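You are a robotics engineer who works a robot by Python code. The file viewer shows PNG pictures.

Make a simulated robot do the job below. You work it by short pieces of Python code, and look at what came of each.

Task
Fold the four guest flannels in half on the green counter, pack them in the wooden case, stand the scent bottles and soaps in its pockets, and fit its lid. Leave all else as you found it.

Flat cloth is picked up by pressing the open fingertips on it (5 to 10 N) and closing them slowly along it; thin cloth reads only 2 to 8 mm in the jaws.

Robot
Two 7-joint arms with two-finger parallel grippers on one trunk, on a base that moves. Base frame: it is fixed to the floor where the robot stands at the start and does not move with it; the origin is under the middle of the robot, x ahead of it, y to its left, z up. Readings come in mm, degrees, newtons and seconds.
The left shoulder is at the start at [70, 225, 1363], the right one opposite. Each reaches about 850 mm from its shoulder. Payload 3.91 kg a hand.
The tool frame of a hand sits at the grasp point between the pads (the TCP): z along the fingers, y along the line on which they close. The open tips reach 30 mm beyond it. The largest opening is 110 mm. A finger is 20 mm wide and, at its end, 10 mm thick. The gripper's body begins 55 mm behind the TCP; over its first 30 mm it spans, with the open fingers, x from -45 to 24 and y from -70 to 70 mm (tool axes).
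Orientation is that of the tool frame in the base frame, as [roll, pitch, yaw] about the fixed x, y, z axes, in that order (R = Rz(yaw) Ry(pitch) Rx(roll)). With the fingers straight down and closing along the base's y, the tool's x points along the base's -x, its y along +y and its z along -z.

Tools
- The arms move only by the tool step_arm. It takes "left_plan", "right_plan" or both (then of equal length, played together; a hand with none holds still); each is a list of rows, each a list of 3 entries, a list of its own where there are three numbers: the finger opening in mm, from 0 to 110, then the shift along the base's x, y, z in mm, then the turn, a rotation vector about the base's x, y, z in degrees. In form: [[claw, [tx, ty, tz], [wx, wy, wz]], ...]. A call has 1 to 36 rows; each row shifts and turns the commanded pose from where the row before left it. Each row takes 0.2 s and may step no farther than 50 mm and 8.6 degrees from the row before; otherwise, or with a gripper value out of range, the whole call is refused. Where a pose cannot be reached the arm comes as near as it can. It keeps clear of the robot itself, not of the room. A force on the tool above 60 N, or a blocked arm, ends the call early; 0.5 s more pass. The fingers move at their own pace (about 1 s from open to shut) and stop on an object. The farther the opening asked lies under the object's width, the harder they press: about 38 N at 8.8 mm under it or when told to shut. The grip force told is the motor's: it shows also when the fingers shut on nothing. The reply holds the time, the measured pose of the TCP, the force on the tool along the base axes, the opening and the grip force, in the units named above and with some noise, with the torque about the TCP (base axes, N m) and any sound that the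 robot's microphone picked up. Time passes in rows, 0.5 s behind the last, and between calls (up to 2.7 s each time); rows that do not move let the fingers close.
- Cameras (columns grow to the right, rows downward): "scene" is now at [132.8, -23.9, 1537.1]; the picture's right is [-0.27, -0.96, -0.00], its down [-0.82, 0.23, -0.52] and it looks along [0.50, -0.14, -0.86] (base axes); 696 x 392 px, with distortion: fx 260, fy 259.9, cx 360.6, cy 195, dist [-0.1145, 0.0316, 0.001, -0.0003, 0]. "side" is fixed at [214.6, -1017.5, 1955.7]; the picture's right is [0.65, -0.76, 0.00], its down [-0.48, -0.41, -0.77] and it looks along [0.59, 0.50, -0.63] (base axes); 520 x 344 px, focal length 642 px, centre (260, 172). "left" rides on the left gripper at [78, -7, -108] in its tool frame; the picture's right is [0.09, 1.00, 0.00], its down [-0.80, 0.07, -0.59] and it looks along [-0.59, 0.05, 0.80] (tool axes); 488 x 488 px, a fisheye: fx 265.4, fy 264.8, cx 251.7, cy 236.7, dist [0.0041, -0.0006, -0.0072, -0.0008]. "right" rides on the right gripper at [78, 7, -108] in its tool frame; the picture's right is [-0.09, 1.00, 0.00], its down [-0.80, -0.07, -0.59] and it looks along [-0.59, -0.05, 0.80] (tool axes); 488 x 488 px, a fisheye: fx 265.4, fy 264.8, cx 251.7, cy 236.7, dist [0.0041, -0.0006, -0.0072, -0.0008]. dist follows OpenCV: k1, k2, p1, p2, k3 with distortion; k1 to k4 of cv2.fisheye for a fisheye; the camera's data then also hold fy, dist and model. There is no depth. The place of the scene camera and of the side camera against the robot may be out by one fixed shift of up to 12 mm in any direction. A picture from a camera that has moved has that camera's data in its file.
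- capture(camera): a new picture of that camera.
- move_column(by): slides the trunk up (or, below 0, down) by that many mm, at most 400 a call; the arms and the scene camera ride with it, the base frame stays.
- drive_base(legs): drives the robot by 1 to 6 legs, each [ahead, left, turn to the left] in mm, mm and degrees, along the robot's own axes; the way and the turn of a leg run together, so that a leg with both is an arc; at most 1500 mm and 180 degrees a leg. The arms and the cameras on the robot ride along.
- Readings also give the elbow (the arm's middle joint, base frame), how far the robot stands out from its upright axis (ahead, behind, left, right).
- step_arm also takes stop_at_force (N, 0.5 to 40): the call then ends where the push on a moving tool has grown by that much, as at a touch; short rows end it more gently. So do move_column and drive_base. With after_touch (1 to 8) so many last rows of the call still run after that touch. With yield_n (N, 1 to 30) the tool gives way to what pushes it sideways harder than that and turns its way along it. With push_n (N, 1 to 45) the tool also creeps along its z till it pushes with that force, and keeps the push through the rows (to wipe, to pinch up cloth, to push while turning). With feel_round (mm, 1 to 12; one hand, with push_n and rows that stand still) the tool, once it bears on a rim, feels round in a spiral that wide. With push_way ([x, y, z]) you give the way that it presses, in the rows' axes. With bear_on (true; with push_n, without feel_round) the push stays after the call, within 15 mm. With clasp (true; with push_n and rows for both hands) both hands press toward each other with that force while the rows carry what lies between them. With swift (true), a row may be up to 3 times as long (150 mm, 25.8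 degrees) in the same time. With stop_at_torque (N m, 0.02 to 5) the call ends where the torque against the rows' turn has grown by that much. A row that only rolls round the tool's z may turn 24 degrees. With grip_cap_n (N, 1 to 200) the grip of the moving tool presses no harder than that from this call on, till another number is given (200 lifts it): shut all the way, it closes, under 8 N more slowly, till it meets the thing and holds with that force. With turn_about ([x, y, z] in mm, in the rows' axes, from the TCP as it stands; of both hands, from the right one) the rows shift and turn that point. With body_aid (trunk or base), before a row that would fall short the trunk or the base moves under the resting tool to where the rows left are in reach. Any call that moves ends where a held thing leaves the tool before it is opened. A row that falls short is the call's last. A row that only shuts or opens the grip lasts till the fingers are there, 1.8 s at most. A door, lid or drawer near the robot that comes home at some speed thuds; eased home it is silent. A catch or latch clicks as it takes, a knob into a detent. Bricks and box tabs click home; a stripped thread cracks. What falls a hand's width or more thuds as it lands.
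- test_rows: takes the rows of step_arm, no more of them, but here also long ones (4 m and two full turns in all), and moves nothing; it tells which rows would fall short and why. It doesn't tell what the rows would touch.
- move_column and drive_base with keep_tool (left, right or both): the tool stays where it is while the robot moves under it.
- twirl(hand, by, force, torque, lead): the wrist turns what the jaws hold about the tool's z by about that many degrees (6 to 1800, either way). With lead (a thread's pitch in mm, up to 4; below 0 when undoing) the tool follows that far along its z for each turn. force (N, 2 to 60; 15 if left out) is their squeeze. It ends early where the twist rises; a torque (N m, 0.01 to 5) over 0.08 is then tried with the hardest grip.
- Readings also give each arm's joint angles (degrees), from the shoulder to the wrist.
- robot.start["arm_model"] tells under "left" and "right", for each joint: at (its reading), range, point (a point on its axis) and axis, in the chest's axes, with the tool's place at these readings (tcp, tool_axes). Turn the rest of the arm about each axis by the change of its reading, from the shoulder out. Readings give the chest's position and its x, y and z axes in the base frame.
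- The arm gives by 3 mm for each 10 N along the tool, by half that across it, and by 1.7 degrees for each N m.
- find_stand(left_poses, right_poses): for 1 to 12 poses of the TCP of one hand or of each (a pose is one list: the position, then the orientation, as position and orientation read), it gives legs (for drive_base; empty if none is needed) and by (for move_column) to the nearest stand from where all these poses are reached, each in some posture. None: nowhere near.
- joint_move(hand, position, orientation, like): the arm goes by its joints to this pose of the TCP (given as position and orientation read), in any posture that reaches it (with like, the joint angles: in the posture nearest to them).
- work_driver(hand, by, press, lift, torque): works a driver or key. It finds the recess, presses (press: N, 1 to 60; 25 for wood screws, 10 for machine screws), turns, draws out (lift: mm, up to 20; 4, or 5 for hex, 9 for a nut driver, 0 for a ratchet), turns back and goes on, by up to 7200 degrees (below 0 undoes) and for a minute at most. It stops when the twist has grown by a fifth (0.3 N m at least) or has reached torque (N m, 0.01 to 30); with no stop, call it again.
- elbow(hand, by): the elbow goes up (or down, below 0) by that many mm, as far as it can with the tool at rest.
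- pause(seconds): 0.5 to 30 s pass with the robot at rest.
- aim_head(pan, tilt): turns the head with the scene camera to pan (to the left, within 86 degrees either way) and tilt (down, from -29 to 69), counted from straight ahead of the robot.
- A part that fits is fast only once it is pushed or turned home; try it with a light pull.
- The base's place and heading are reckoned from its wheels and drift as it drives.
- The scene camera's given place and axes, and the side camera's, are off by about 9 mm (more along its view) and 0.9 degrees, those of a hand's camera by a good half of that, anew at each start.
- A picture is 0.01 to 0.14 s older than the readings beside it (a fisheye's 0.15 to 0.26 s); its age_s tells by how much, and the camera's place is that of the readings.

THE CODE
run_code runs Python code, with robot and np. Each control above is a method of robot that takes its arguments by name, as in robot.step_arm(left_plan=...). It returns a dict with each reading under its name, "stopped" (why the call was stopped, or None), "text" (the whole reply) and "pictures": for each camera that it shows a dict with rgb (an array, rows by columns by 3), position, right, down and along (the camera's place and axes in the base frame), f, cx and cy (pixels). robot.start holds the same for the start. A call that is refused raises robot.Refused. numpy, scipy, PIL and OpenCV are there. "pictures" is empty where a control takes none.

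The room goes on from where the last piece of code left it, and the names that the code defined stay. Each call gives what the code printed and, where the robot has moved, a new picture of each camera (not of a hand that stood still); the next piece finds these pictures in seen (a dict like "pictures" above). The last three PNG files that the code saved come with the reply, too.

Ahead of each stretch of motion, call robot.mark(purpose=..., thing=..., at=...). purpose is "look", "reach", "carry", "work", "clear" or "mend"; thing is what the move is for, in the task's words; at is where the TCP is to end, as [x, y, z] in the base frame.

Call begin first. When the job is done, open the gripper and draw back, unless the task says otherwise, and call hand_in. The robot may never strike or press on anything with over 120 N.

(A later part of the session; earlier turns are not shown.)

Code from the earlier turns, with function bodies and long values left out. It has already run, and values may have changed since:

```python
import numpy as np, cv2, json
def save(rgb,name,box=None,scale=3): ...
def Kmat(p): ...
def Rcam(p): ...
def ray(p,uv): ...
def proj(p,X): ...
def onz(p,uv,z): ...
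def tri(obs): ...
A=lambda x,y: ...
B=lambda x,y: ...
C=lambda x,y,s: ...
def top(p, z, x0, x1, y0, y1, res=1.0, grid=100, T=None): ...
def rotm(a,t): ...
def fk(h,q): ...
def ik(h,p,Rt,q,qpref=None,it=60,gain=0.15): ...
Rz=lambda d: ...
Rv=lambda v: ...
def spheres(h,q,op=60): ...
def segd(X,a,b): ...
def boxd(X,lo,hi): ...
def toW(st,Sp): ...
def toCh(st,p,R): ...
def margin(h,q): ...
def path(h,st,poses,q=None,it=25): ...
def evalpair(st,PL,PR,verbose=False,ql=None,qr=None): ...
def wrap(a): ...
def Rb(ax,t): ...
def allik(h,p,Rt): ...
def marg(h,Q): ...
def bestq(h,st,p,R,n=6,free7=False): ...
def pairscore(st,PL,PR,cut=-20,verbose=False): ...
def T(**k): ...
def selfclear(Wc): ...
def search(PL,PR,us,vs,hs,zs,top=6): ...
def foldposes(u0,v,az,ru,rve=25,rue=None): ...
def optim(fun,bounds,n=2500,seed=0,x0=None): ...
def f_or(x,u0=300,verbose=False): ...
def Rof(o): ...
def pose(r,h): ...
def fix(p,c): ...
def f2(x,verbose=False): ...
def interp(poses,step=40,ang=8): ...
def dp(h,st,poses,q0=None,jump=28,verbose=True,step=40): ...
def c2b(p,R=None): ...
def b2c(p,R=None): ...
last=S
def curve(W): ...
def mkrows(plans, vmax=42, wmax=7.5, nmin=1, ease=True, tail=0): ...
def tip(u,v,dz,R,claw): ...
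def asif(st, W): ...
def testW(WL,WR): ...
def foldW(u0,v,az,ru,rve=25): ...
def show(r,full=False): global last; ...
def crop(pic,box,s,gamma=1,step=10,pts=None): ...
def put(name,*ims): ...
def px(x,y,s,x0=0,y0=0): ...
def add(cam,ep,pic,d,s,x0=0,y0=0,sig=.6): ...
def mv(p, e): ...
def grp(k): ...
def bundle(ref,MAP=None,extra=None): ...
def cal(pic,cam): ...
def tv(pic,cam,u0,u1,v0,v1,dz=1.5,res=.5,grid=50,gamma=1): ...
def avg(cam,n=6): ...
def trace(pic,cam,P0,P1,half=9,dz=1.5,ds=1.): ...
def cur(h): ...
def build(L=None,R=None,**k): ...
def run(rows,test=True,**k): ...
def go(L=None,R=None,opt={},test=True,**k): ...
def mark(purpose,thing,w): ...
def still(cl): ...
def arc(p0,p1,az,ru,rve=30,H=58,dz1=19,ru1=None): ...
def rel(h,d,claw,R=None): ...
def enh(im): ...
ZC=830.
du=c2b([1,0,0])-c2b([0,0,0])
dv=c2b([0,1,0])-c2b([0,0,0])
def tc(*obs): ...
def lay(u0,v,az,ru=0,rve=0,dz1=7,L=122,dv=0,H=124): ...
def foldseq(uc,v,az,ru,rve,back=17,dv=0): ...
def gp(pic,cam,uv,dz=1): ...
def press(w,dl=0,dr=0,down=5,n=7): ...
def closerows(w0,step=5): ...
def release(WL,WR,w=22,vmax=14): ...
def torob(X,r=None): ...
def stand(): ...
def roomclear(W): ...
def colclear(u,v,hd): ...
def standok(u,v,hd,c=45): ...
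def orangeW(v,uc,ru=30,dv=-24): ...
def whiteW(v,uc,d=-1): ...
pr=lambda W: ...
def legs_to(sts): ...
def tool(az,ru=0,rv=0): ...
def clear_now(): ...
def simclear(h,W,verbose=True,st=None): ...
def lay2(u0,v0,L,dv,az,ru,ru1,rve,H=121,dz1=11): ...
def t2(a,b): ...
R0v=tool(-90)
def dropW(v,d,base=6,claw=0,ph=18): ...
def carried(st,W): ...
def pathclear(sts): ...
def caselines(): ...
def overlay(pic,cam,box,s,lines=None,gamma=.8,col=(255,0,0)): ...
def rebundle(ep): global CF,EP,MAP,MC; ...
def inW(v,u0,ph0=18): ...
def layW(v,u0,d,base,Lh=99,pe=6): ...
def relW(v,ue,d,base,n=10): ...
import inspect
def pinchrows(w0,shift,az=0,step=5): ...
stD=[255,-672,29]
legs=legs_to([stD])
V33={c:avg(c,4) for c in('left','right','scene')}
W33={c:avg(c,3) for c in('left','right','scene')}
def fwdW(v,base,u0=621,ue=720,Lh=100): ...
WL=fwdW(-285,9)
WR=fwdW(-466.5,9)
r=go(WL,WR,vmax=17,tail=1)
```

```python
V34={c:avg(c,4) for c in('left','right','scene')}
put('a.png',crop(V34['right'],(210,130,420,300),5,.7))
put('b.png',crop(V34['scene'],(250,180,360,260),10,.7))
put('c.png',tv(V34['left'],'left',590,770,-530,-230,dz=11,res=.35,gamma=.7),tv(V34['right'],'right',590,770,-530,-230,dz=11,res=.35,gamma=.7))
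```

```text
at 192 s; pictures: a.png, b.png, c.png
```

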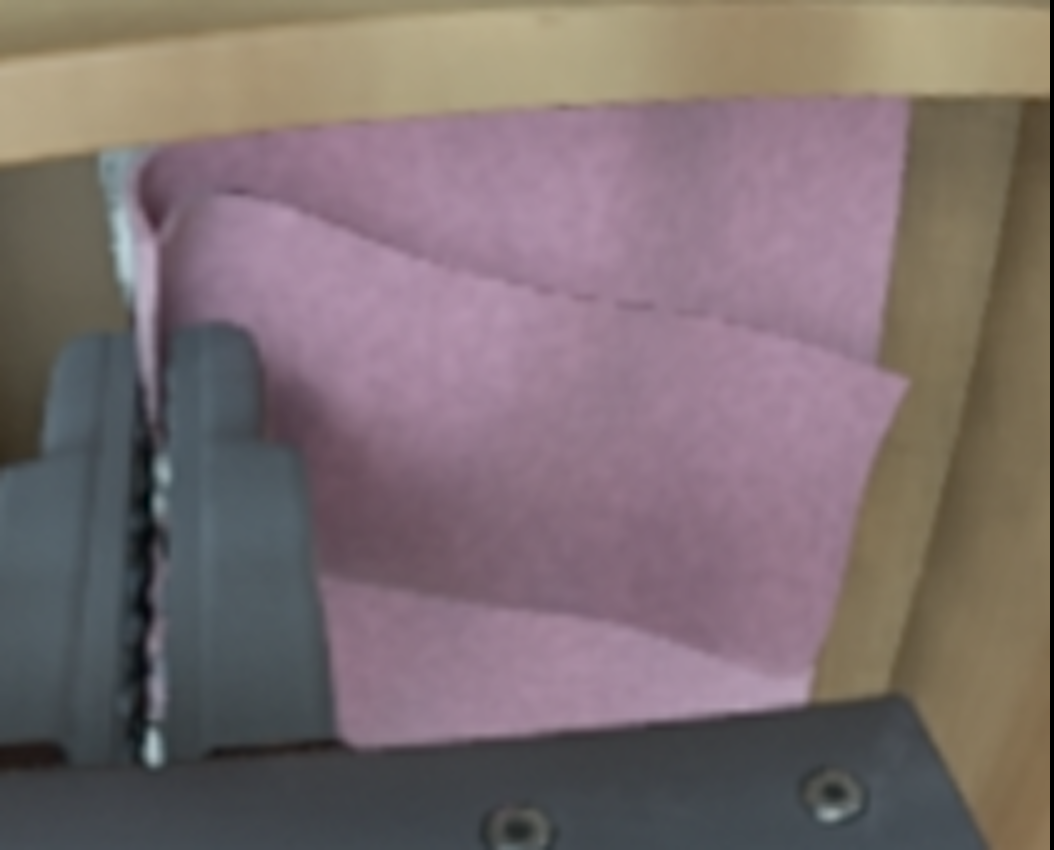

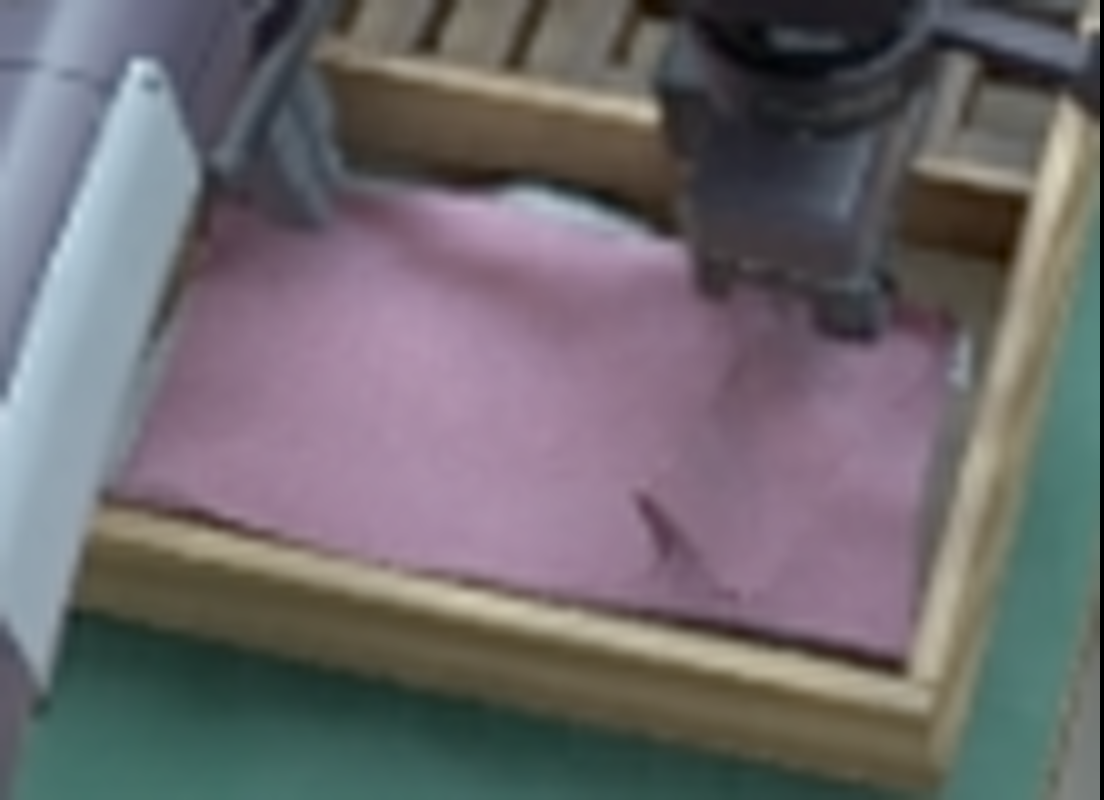

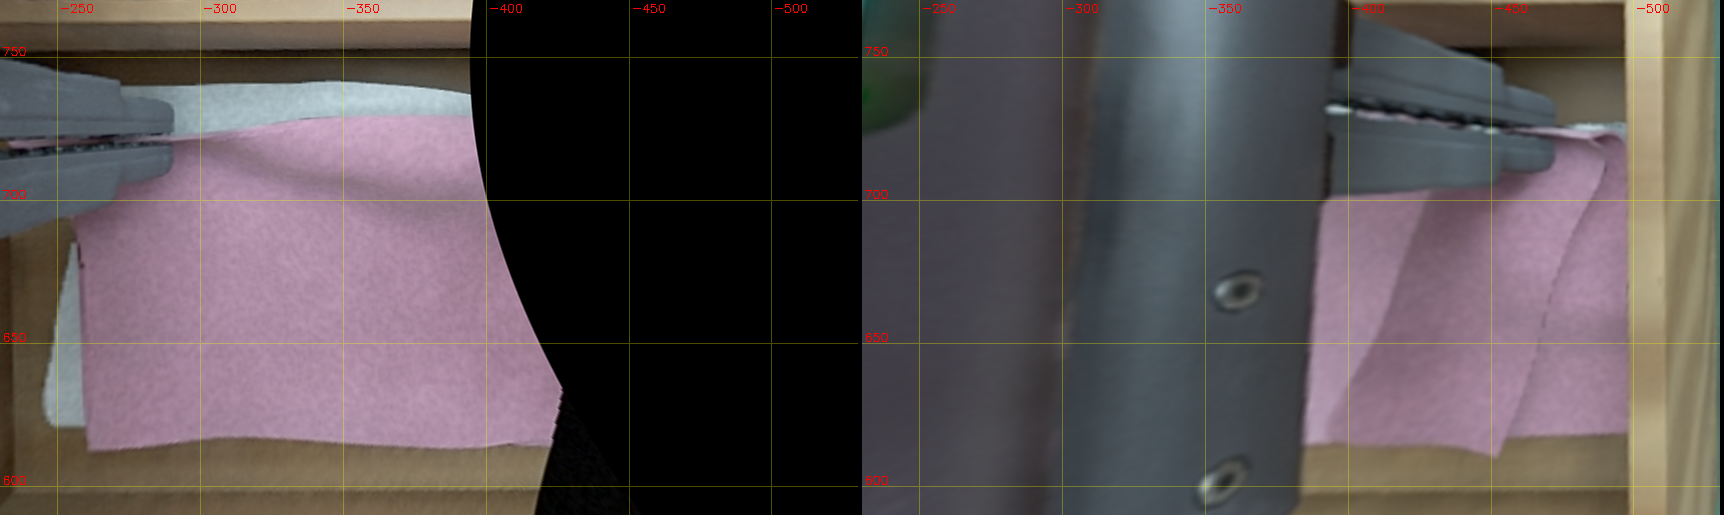

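```python
WL=[tip(724,-285,20,tool(-90,0,-3),17),tip(728,-285,25,R0v,17),tip(728,-285,55,R0v,17),tip(716,-280,96,tool(-90,0,4),24),tip(670,-235,110,tool(-90,4,6),26)]
WR=[tip(724,-466.5,20,tool(-90,0,-3),17),tip(728,-466.5,25,R0v,17),tip(728,-466.5,55,R0v,17),tip(716,-464,92,tool(-90,0,4),17),tip(670,-425,92,tool(-90,0,4),17)]
simclear('left',WL);simclear('right',WR)
mark('clear','pink flannel',WR[-1])
r=release(WL,WR,w=17,vmax=20)
V35={c:avg(c,4) for c in('left','right','scene')}
put('c.png',tv(V35['left'],'left',590,770,-530,-230,dz=11,res=.35,gamma=.7),tv(V35['right'],'right',590,770,-530,-230,dz=11,res=.35,gamma=.7))
put('b.png',crop(V35['scene'],(250,180,360,260),10,.7))
```

```text
left wall,rail,back,counter [192. 124. 431.  98.] err 0.0 q [ 23.  -0. -12.  81.  20. -97.  52.]
right wall,rail,back,counter [375. 307. 431.  98.] err 0.0 q [  87.    2. -116.   73.  -65.    1.  102.]
t 199.8 stopped None base [731.4, -592.3, 20.4] chest z 1360.3
left tip(c) [ 669.9 -235.4  940.8] z-axis [0.1, 0.07, -0.99] az -90.0 F [0.5, 0.8, 0.3] w 27.1 g 0.0 q [22, 1, -12, 84, 21, -98, 51] elb [ 318. -380. 1089.]
right tip(c) [ 668.8 -425.   921.8] z-axis [0.06, -0.0, -1.0] az -89.9 F [0.5, -0.9, -0.7] w 17.5 g 0.0 q [91, 0, -120, 77, -62, 4, 106] elb [ 676. -678. 1354.]
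  > left joints allow a turn about the tool's z of: [50.0, -170.0]
  > right joints allow a turn about the tool's z of: [80.0, -300.0]
at 200 s; pictures: scene, right, left, side, c.png, b.png
```

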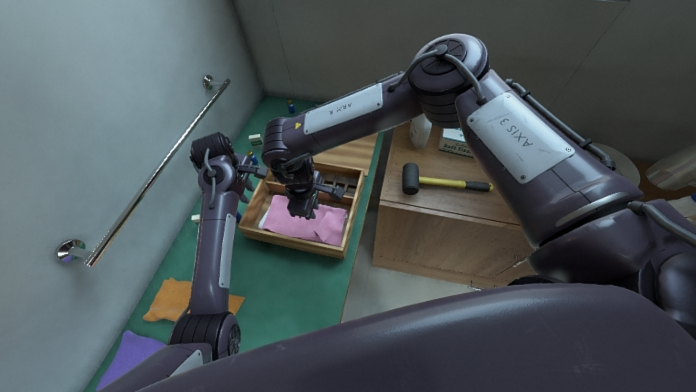

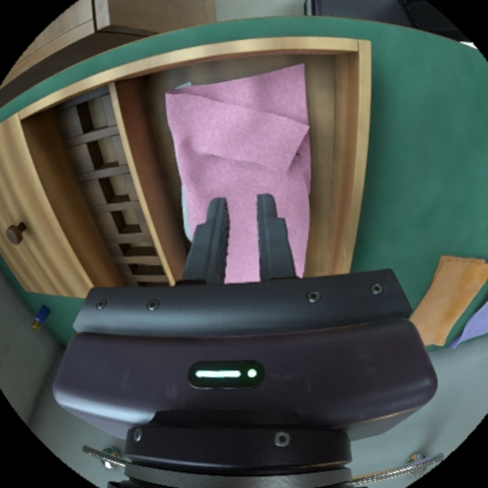

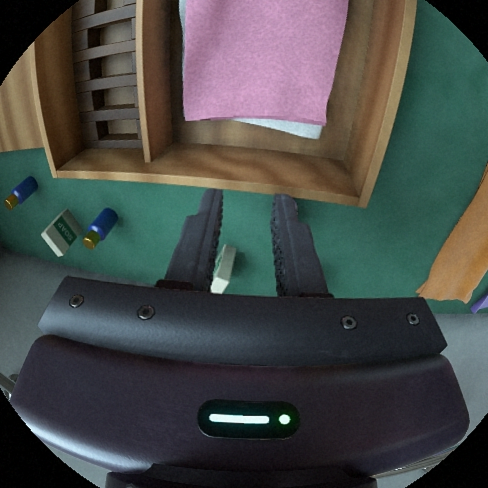

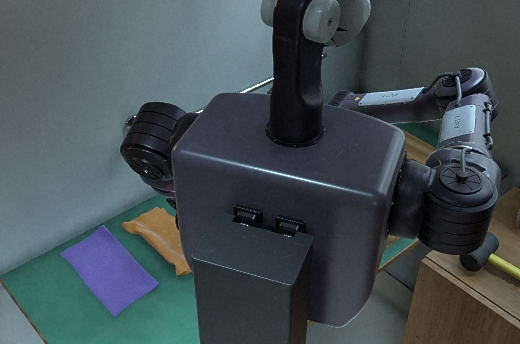

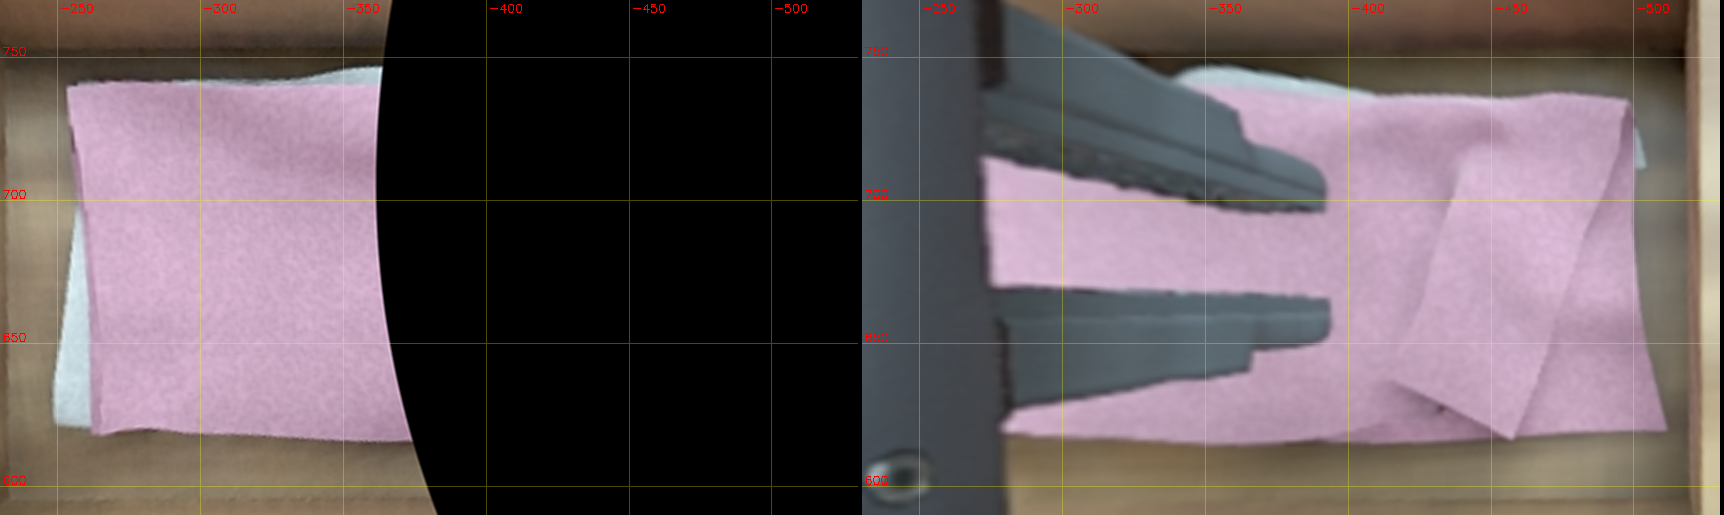

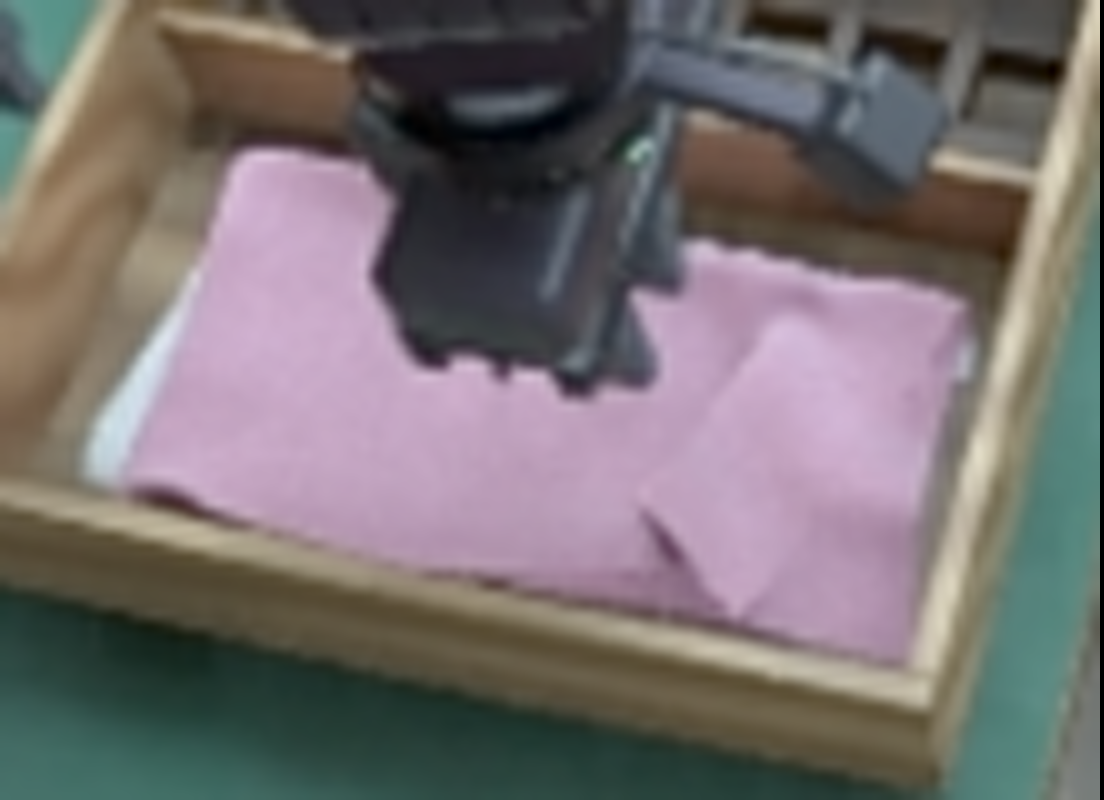

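```python
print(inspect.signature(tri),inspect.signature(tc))
put('a.png',crop(V35['right'],(150,50,330,220),6,1.1))
Rl=tool(-90,0,2);Rr=tool(-98,0,0)
WL=[tip(652,-268,92,tool(-90,0,4),0),tip(645,-278,45,Rl,0),tip(645,-278,17,Rl,0)]
WR=[tip(650,-449,70,tool(-94,0,2),0),tip(643,-454,40,Rr,0),tip(643,-454,19,Rr,0)]
simclear('left',WL);simclear('right',WR)
print(T(**build(WL,WR,vmax=22)))
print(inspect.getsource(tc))
```

```text
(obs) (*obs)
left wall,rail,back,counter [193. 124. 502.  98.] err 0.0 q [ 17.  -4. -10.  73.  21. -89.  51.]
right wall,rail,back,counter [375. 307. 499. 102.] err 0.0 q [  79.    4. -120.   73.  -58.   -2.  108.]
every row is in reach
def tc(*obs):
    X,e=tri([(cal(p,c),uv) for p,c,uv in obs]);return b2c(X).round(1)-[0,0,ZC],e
at 200 s; pictures: scene, side, a.png
```

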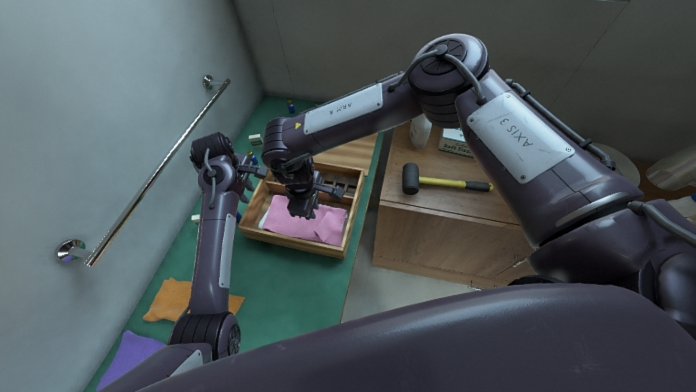

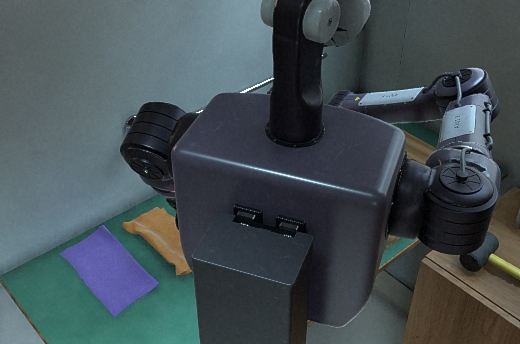

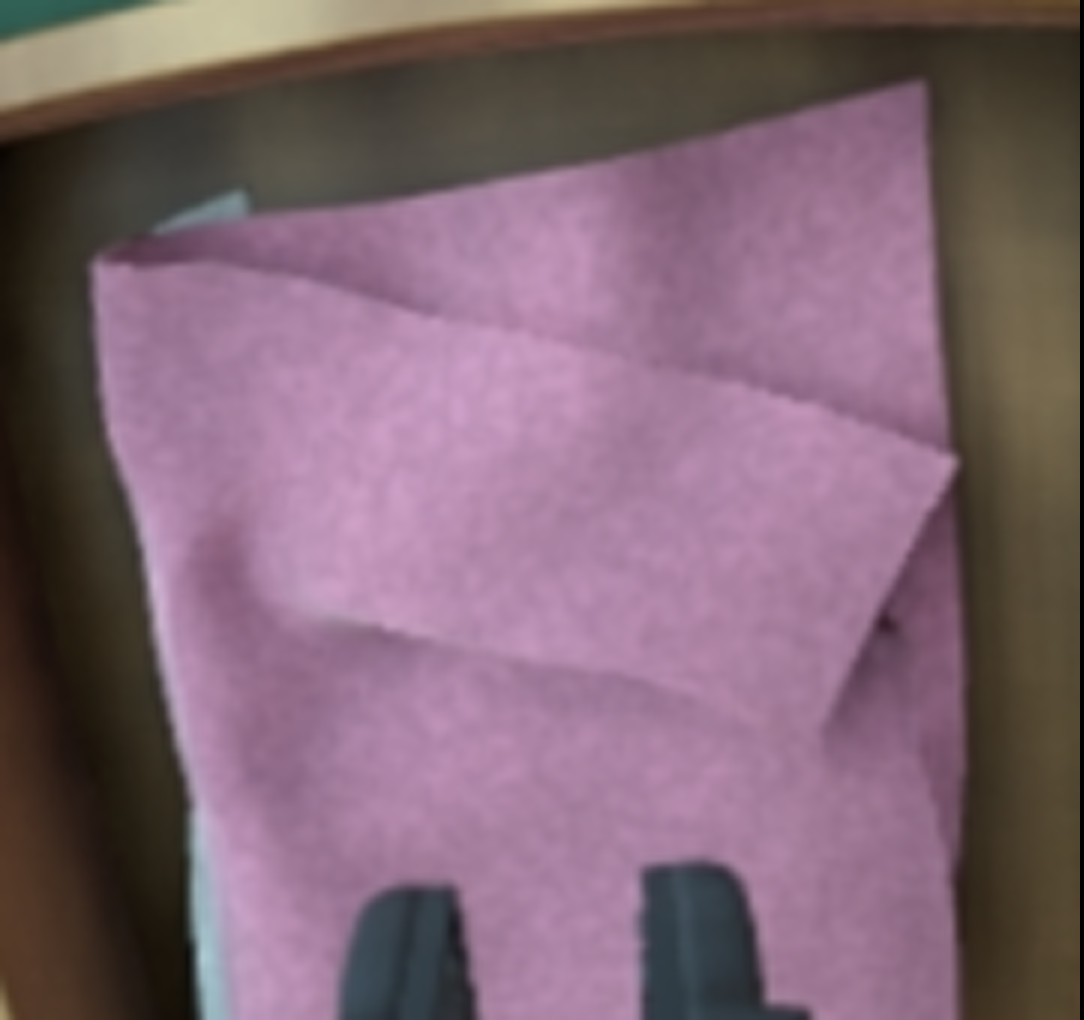

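```python
mark('mend','pink flannel',WR[-1])
r=go(WL,WR,vmax=22)
if r:
    f=[[0,[0,0,-2],[0,0,0]],[0,[0,0,-2],[0,0,0]]]+still([0]*3)
    r=run(dict(left_plan=f,right_plan=f),test=False,push_n=4,push_way=[0,0,-1])
```

```text
rows 7
t 201.7 stopped None base [731.4, -592.3, 20.4] chest z 1365.9
left tip(c) [ 644.9 -278.6  847.2] z-axis [0.03, -0.01, -1.0] az -90.2 F [1.1, 1.9, 1.0] w 0.0 g 28.3 q [16, -4, -10, 74, 21, -89, 50] elb [ 305. -415. 1084.]
right tip(c) [ 643.1 -453.8  849.4] z-axis [0.0, -0.0, -1.0] az -98.1 F [0.0, -0.9, -0.3] w 0.0 g 25.6 q [80, 2, -122, 74, -56, -1, 111] elb [ 676. -691. 1306.]
  > left joints allow a turn about the tool's z of: [360.0, -70.0]
  > right joints allow a turn about the tool's z of: [90.0, -300.0]
t 203.1 stopped None base [731.4, -592.3, 20.4] chest z 1365.9
left tip(c) [ 644.8 -278.9  841.7] z-axis [0.03, -0.01, -1.0] az -90.1 F [1.1, 2.5, 1.3] w 0.0 g 28.2 q [16, -5, -10, 74, 21, -88, 50] elb [ 305. -416. 1084.]
right tip(c) [ 643.3 -453.8  840.5] z-axis [0.0, 0.0, -1.0] az -98.1 F [0.0, -1.6, 2.9] w 0.0 g 25.8 q [79, 2, -123, 73, -55, -2, 110] elb [ 674. -689. 1300.]
  > left joints allow a turn about the tool's z of: [360.0, -60.0]
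  > right joints allow a turn about the tool's z of: [220.0, -300.0]
at 203 s; pictures: scene, right, left, side
```

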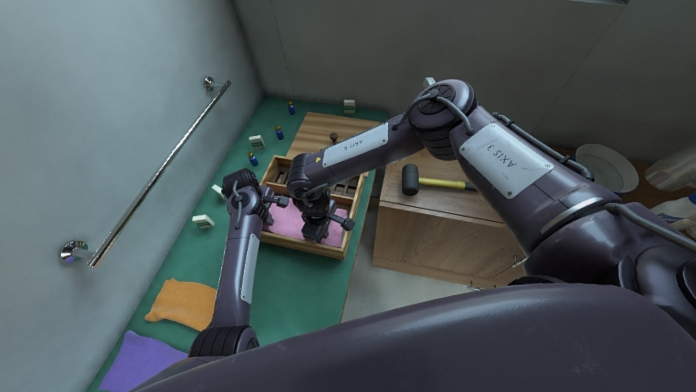

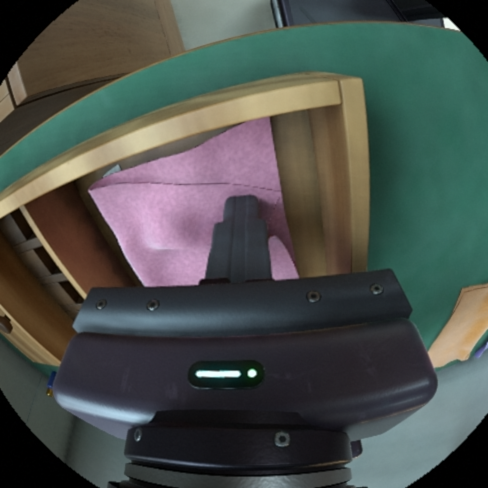

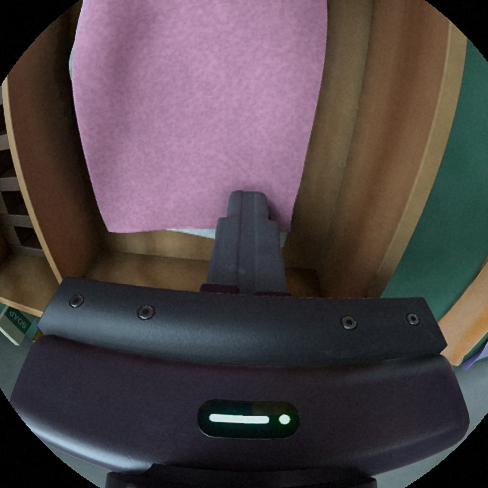

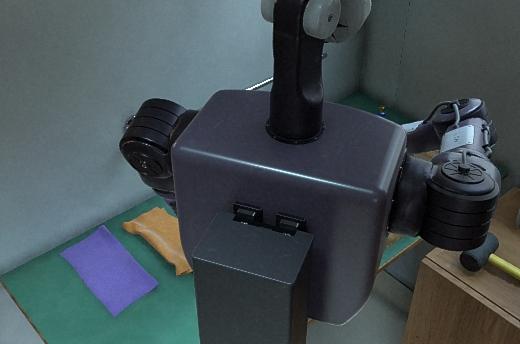

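```python
n=8;d=(du*1-dv*38)/n
fl=[[0,[0,0,-1.5],[0,0,0]],[0,[0,0,-1],[0,0,0]]]+still([0])+[[0,[0,0,-.01],[0,0,0]]]*n+still([0])
fr=still([0,0,0])+[[0,d.round(3).tolist(),[0,0,16/n]]]*n+still([0])
mark('mend','pink flannel',tip(644,-492,11,tool(-82),0))
r=run(dict(left_plan=fl,right_plan=fr),test=False,push_n=4,push_way=[0,0,-1])
V36={c:avg(c,3) for c in('left','right','scene')}
put('b.png',crop(V36['scene'],(250,180,360,260),10,.7))
```

```text
t 205.6 stopped None base [731.4, -592.3, 20.4] chest z 1365.9
left tip(c) [ 645.2 -279.2  840.9] z-axis [0.03, -0.01, -1.0] az -90.2 F [-0.4, 1.8, 3.6] w 0.0 g 28.2 q [16, -5, -10, 73, 21, -88, 50] elb [ 306. -416. 1085.]
right tip(c) [ 643.5 -490.1  840.8] z-axis [0.0, 0.01, -1.0] az -82.2 F [0.4, 1.9, 3.1] w 0.0 g 25.8 q [82, 7, -127, 82, -51, -3, 97] elb [ 690. -713. 1314.]
  > left joints allow a turn about the tool's z of: [360.0, -60.0]
  > right joints allow a turn about the tool's z of: [100.0, -280.0]
at 206 s; pictures: scene, right, side, b.png
```

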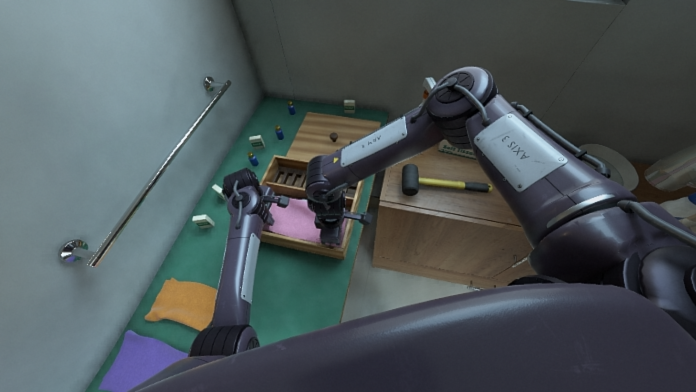

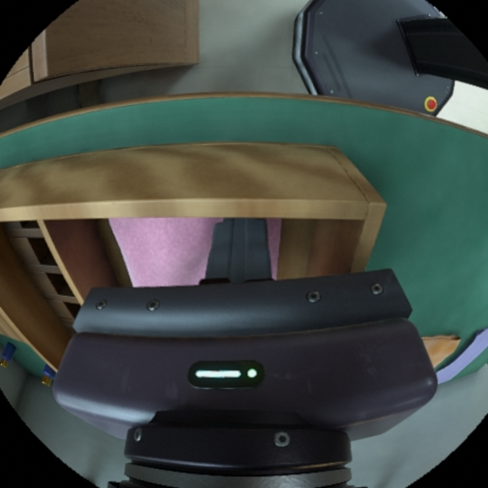

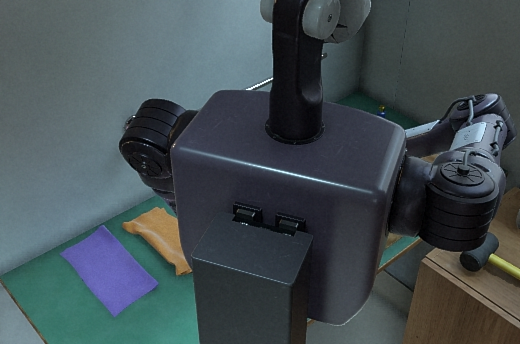

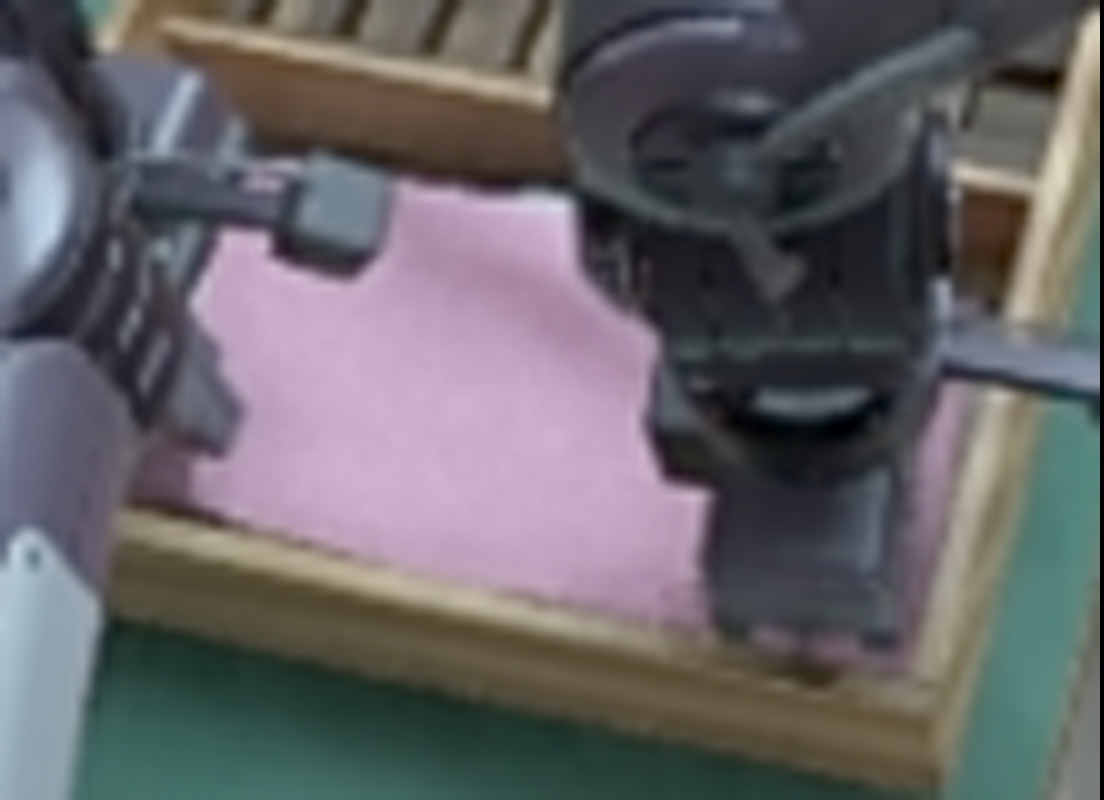

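```python
def simst(h,q,st,W,name=''):
    st=list(st)+[last['chest position'][2]]*(4-len(st));out=[];q=np.array(q,float)
    for p,R in interp(pr(W),25,5):
        q,e,a=ik(h,*toCh(st,p,R),q,it=25,gain=.02)
        out.append(np.r_[roomclear(toW(st,spheres(h,q))),e,np.min(marg(h,q))])
    out=np.array(out);print(name,h,'wall,rail,back,counter',out[:,:4].min(0).round(),'err',out[:,4].max().round(),'marg',out[:,5].min().round(),'q',q.round())
    return q
def moved(s0,s1,W):
    M=Rz(s1[2]-s0[2]);return [(M@(p-[s0[0],s0[1],0])+[s1[0],s1[1],0],M@R,c) for p,R,c in W]
for st in([0,-640,38],[-20,-640,36],[-40,-650,33],[20,-635,42],[-60,-660,29]):
    print(st,'col',round(colclear(*st)))
    for h,v,vc in(('left',-58,-287),('right',-240,-468.5)):
        ru=15 if h=='left' else 10
        W=moved(stand(),st,[cur(h)])+[tip(258,v-25,100,tool(-90,ru,2),30),tip(254,v,20,tool(-90,ru,-3),30),tip(254,v,2,tool(-90,ru,-3),30),tip(232,v,65,tool(-90,ru,3),0),tip(232,v-20,125,tool(-90,ru,10),0)]+moved(stD,st,[tip(580,vc,188,tool(-90,0,18),0)])
        simst(h,last[h+'_joint angles'],st,W[:4]);simst(h,last[h+'_joint angles'],st,W)
```

```text
[0, -640, 38] col 104
 left wall,rail,back,counter [ 35.  55. 837.  79.] err 0.0 marg -5.0 q [ 18.   9. -11.  69.  16. -80.  45.]
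 left wall,rail,back,counter [ 35.  55. 837.  79.] err 0.0 marg -17.0 q [   1.   -1.   -7.  118.   24. -105.   46.]
 right wall,rail,back,counter [208. 178. 743.  81.] err 0.0 marg 10.0 q [ 60. -13. -98.  46. -58. -17.  92.]
 right wall,rail,back,counter [208. 178. 743.  81.] err 0.0 marg 3.0 q [  99.   -2. -111.  105.  -80.   -9.  136.]
[-20, -640, 36] col 118
 left wall,rail,back,counter [ 35.  55. 842.  79.] err 0.0 marg -5.0 q [ 20.   9. -10.  67.  16. -80.  46.]
 left wall,rail,back,counter [ 35.  55. 842.  79.] err 0.0 marg -17.0 q [   1.   -1.   -7.  118.   24. -105.   46.]
 right wall,rail,back,counter [208. 178. 763.  81.] err 0.0 marg 7.0 q [ 61. -16. -98.  40. -58. -15.  87.]
 right wall,rail,back,counter [208. 178. 763.  81.] err 0.0 marg 3.0 q [  99.   -2. -110.  105.  -81.   -9.  136.]
[-40, -650, 33] col 138
 left wall,rail,back,counter [ 35.  55. 839.  79.] err 0.0 marg -5.0 q [ 21.  10.  -8.  63.  16. -79.  45.]
 left wall,rail,back,counter [ 35.  55. 839.  79.] err 0.0 marg -17.0 q [   1.   -1.   -7.  118.   24. -105.   46.]
 right wall,rail,back,counter [208. 178. 783.  81.] err 0.0 marg 3.0 q [ 43. -20. -51.  32. -47. -54.  39.]
 right wall,rail,back,counter [208. 178. 783.  81.] err 17.0 marg -25.0 q [  21.   12.  -62.  113.   15. -113.  -15.]
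[20, -635, 42] col 91
 left wall,rail,back,counter [ 35.  55. 850.  79.] err 0.0 marg -5.0 q [ 18.   8. -14.  70.  16. -80.  45.]
 left wall,rail,back,counter [ 35.  55. 850.  79.] err 0.0 marg -17.0 q [   1.   -1.   -7.  118.   23. -105.   46.]
 right wall,rail,back,counter [208. 178. 726.  81.] err 0.0 marg 14.0 q [ 61.  -7. -98.  55. -58. -20.  99.]
 right wall,rail,back,counter [208. 178. 726.  81.] err 0.0 marg 3.0 q [  99.   -2. -110.  105.  -81.   -9.  136.]
[-60, -660, 29] col 156
 left wall,rail,back,counter [ 35.  55. 831.  79.] err 0.0 marg -4.0 q [ 22.  11.  -4.  61.  16. -78.  45.]
 left wall,rail,back,counter [ 35.  55. 831.  79.] err 0.0 marg -17.0 q [   2.   -1.   -7.  118.   24. -105.   46.]
 right wall,rail,back,counter [227. 178. 805.  81.] err 90.0 marg 2.0 q [ 48. -21. -37.  21. -60. -61.  44.]
 right wall,rail,back,counter [227. 178. 805.  81.] err 90.0 marg 2.0 q [ 100.   -3. -111.  105.  -80.   -9.  136.]
at 206 s; pictures: none, as the robot has not moved
```

```python
stP=[20,-635,41]
tL=moved(stP,stand(),[tip(262,-118,102,tool(-90,10,3),30)]);tR=moved(stP,stand(),[tip(262,-305,102,tool(-90,6,3),30)])
print(tL[0][0].round(),tR[0][0].round())
WL=[tip(645,-279,35,Rl,0),tip(643,-276,95,tool(-94,2,3),15)]+tL
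WR=[tip(644,-490,35,tool(-84),0),tip(648,-470,95,tool(-90,0,3),15)]+tR
simclear('left',WL);simclear('right',WR)
def driveclear(st1,qs=None):
    s=stand();out={}
    for h in('left','right'):
        q=np.array(last[h+'_joint angles']) if qs is None else qs[h];S=spheres(h,q)
        out[h]=np.array([roomclear(toW(list(np.array(s[:3])+(np.array(st1[:3])-s[:3])*f)+[s[3]],S)) for f in np.linspace(0,1,15)]).min(0).round()
    return out
mark('clear','pink flannel',tR[0])
r=go(WL,WR,vmax=30)
print(driveclear(stP),pathclear([stP]))
V37={c:avg(c,3) for c in('left','right','scene')}
put('b.png',crop(V37['scene'],(250,180,360,260),10,.7))
put('c.png',tv(V37['right'],'right',590,770,-530,-230,dz=11,res=.35,gamma=.9))
```

```text
[ 594. -220.  963.] [ 555. -401.  963.]
left wall,rail,back,counter [172. 106. 519.  92.] err 0.0 q [ 11.   7. -12.  95.  18. -97.  42.]
right wall,rail,back,counter [347. 279. 490.  93.] err 0.0 q [  83.   -3. -110.   85.  -67.  -11.  129.]
rows 8
t 208.8 stopped None base [731.4, -592.3, 20.4] chest z 1362.8
left tip(c) [ 595.9 -214.4  932.9] z-axis [0.08, 0.16, -0.98] az -102.1 F [0.6, 0.9, -1.9] w 28.9 g 0.0 q [10, 8, -12, 97, 17, -98, 43] elb [ 246. -374. 1073.]
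right tip(c) [ 558.  -400.2  931.1] z-axis [0.07, 0.08, -0.99] az -102.3 F [-1.0, -1.2, 0.7] w 31.2 g 0.1 q [86, -4, -113, 87, -65, -9, 132] elb [ 661. -657. 1337.]
  > left joints allow a turn about the tool's z of: [30.0, -170.0]
  > right joints allow a turn about the tool's z of: [50.0, -140.0]
{'left': array([ 89.,  45., 576., 183.]), 'right': array([269., 214., 525., 183.])} 55
at 209 s; pictures: scene, right, left, side, b.png, c.png
```

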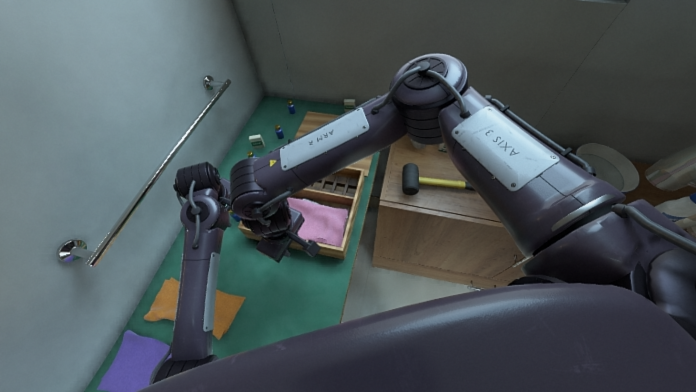

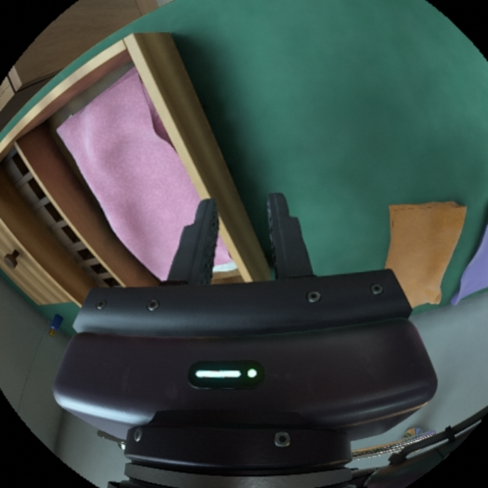

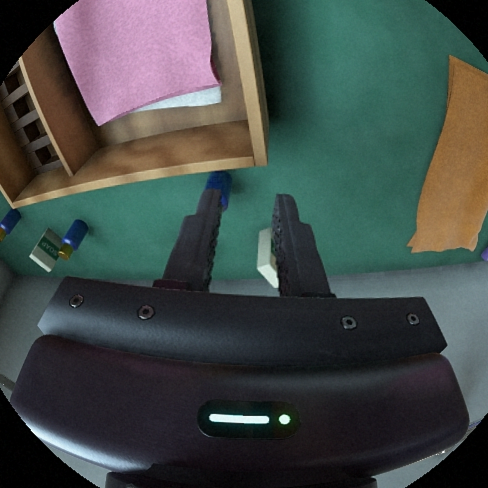

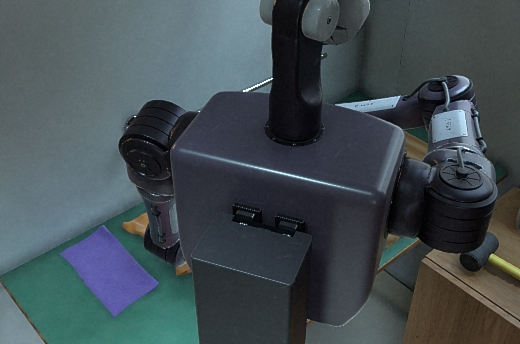

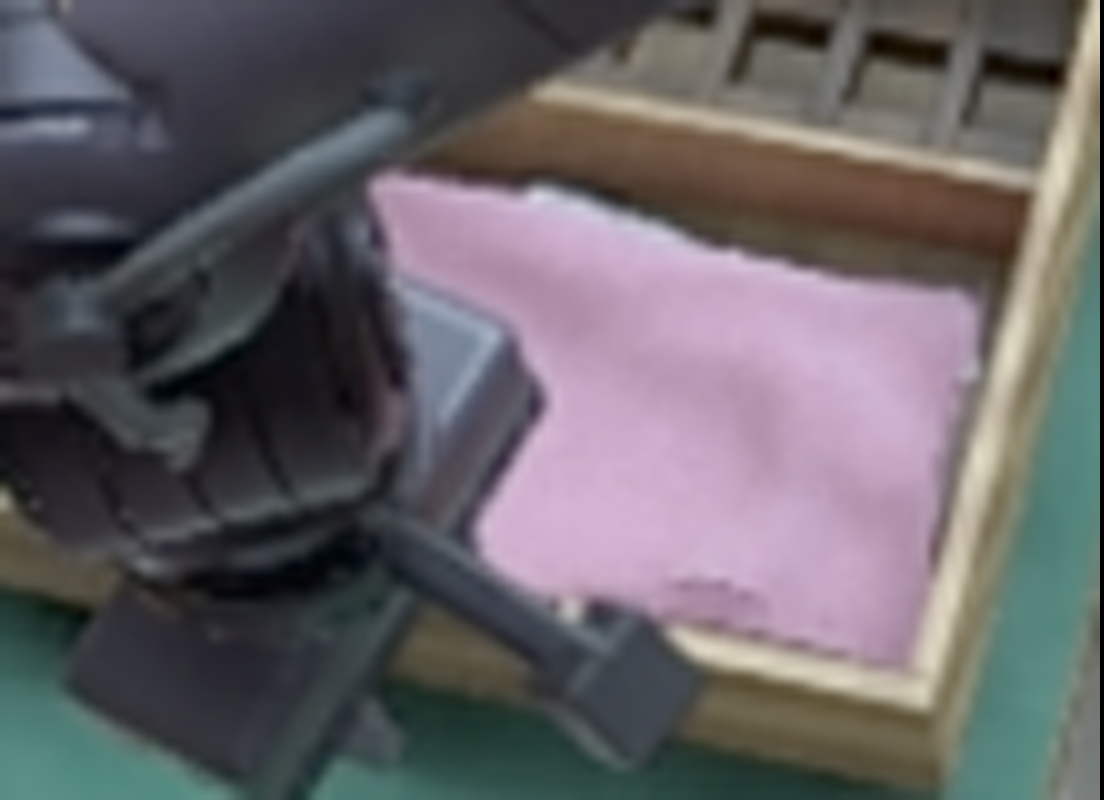

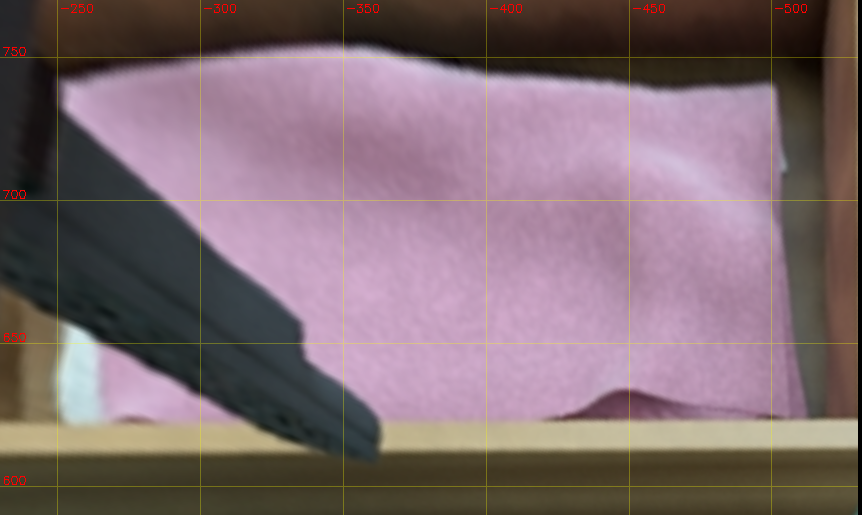

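```python
legs=legs_to([stP]);print(legs)
mark('reach','purple flannel',tip(254,-149,2,tool(-90),30))
r=robot.drive_base(legs=legs);show(r);print(stand())
V38={c:avg(c,4) for c in('left','right','scene')}
put('a.png',tv(V38['left'],'left',110,460,-320,20,dz=4,res=.5),tv(V38['right'],'right',110,460,-320,20,dz=4,res=.5))
put('b.png',tv(V38['scene'],'scene',110,460,-320,20,dz=4,res=.5))
```

```text
[[-169.5, 159.9, 12.29]]
t 211.1 stopped None base [510.1, -530.3, 32.7] chest z 1362.8
left tip(c) [ 258.8 -116.8  933.2] z-axis [0.05, 0.18, -0.98] az -89.8 F [0.9, 1.1, 0.5] w 28.9 g 0.0 q [10, 8, -12, 97, 17, -98, 43] elb [ -47. -348. 1073.]
right tip(c) [ 260.4 -306.4  932. ] z-axis [0.06, 0.1, -0.99] az -89.9 F [0.6, -1.4, -1.7] w 31.2 g 0.0 q [86, -4, -113, 87, -66, -9, 132] elb [ 418. -535. 1337.]
[np.float64(22.10219638683958), np.float64(-639.9652419507798), 41.014145056369514, 1362.8]
at 211 s; pictures: scene, right, left, side, a.png, b.png
```

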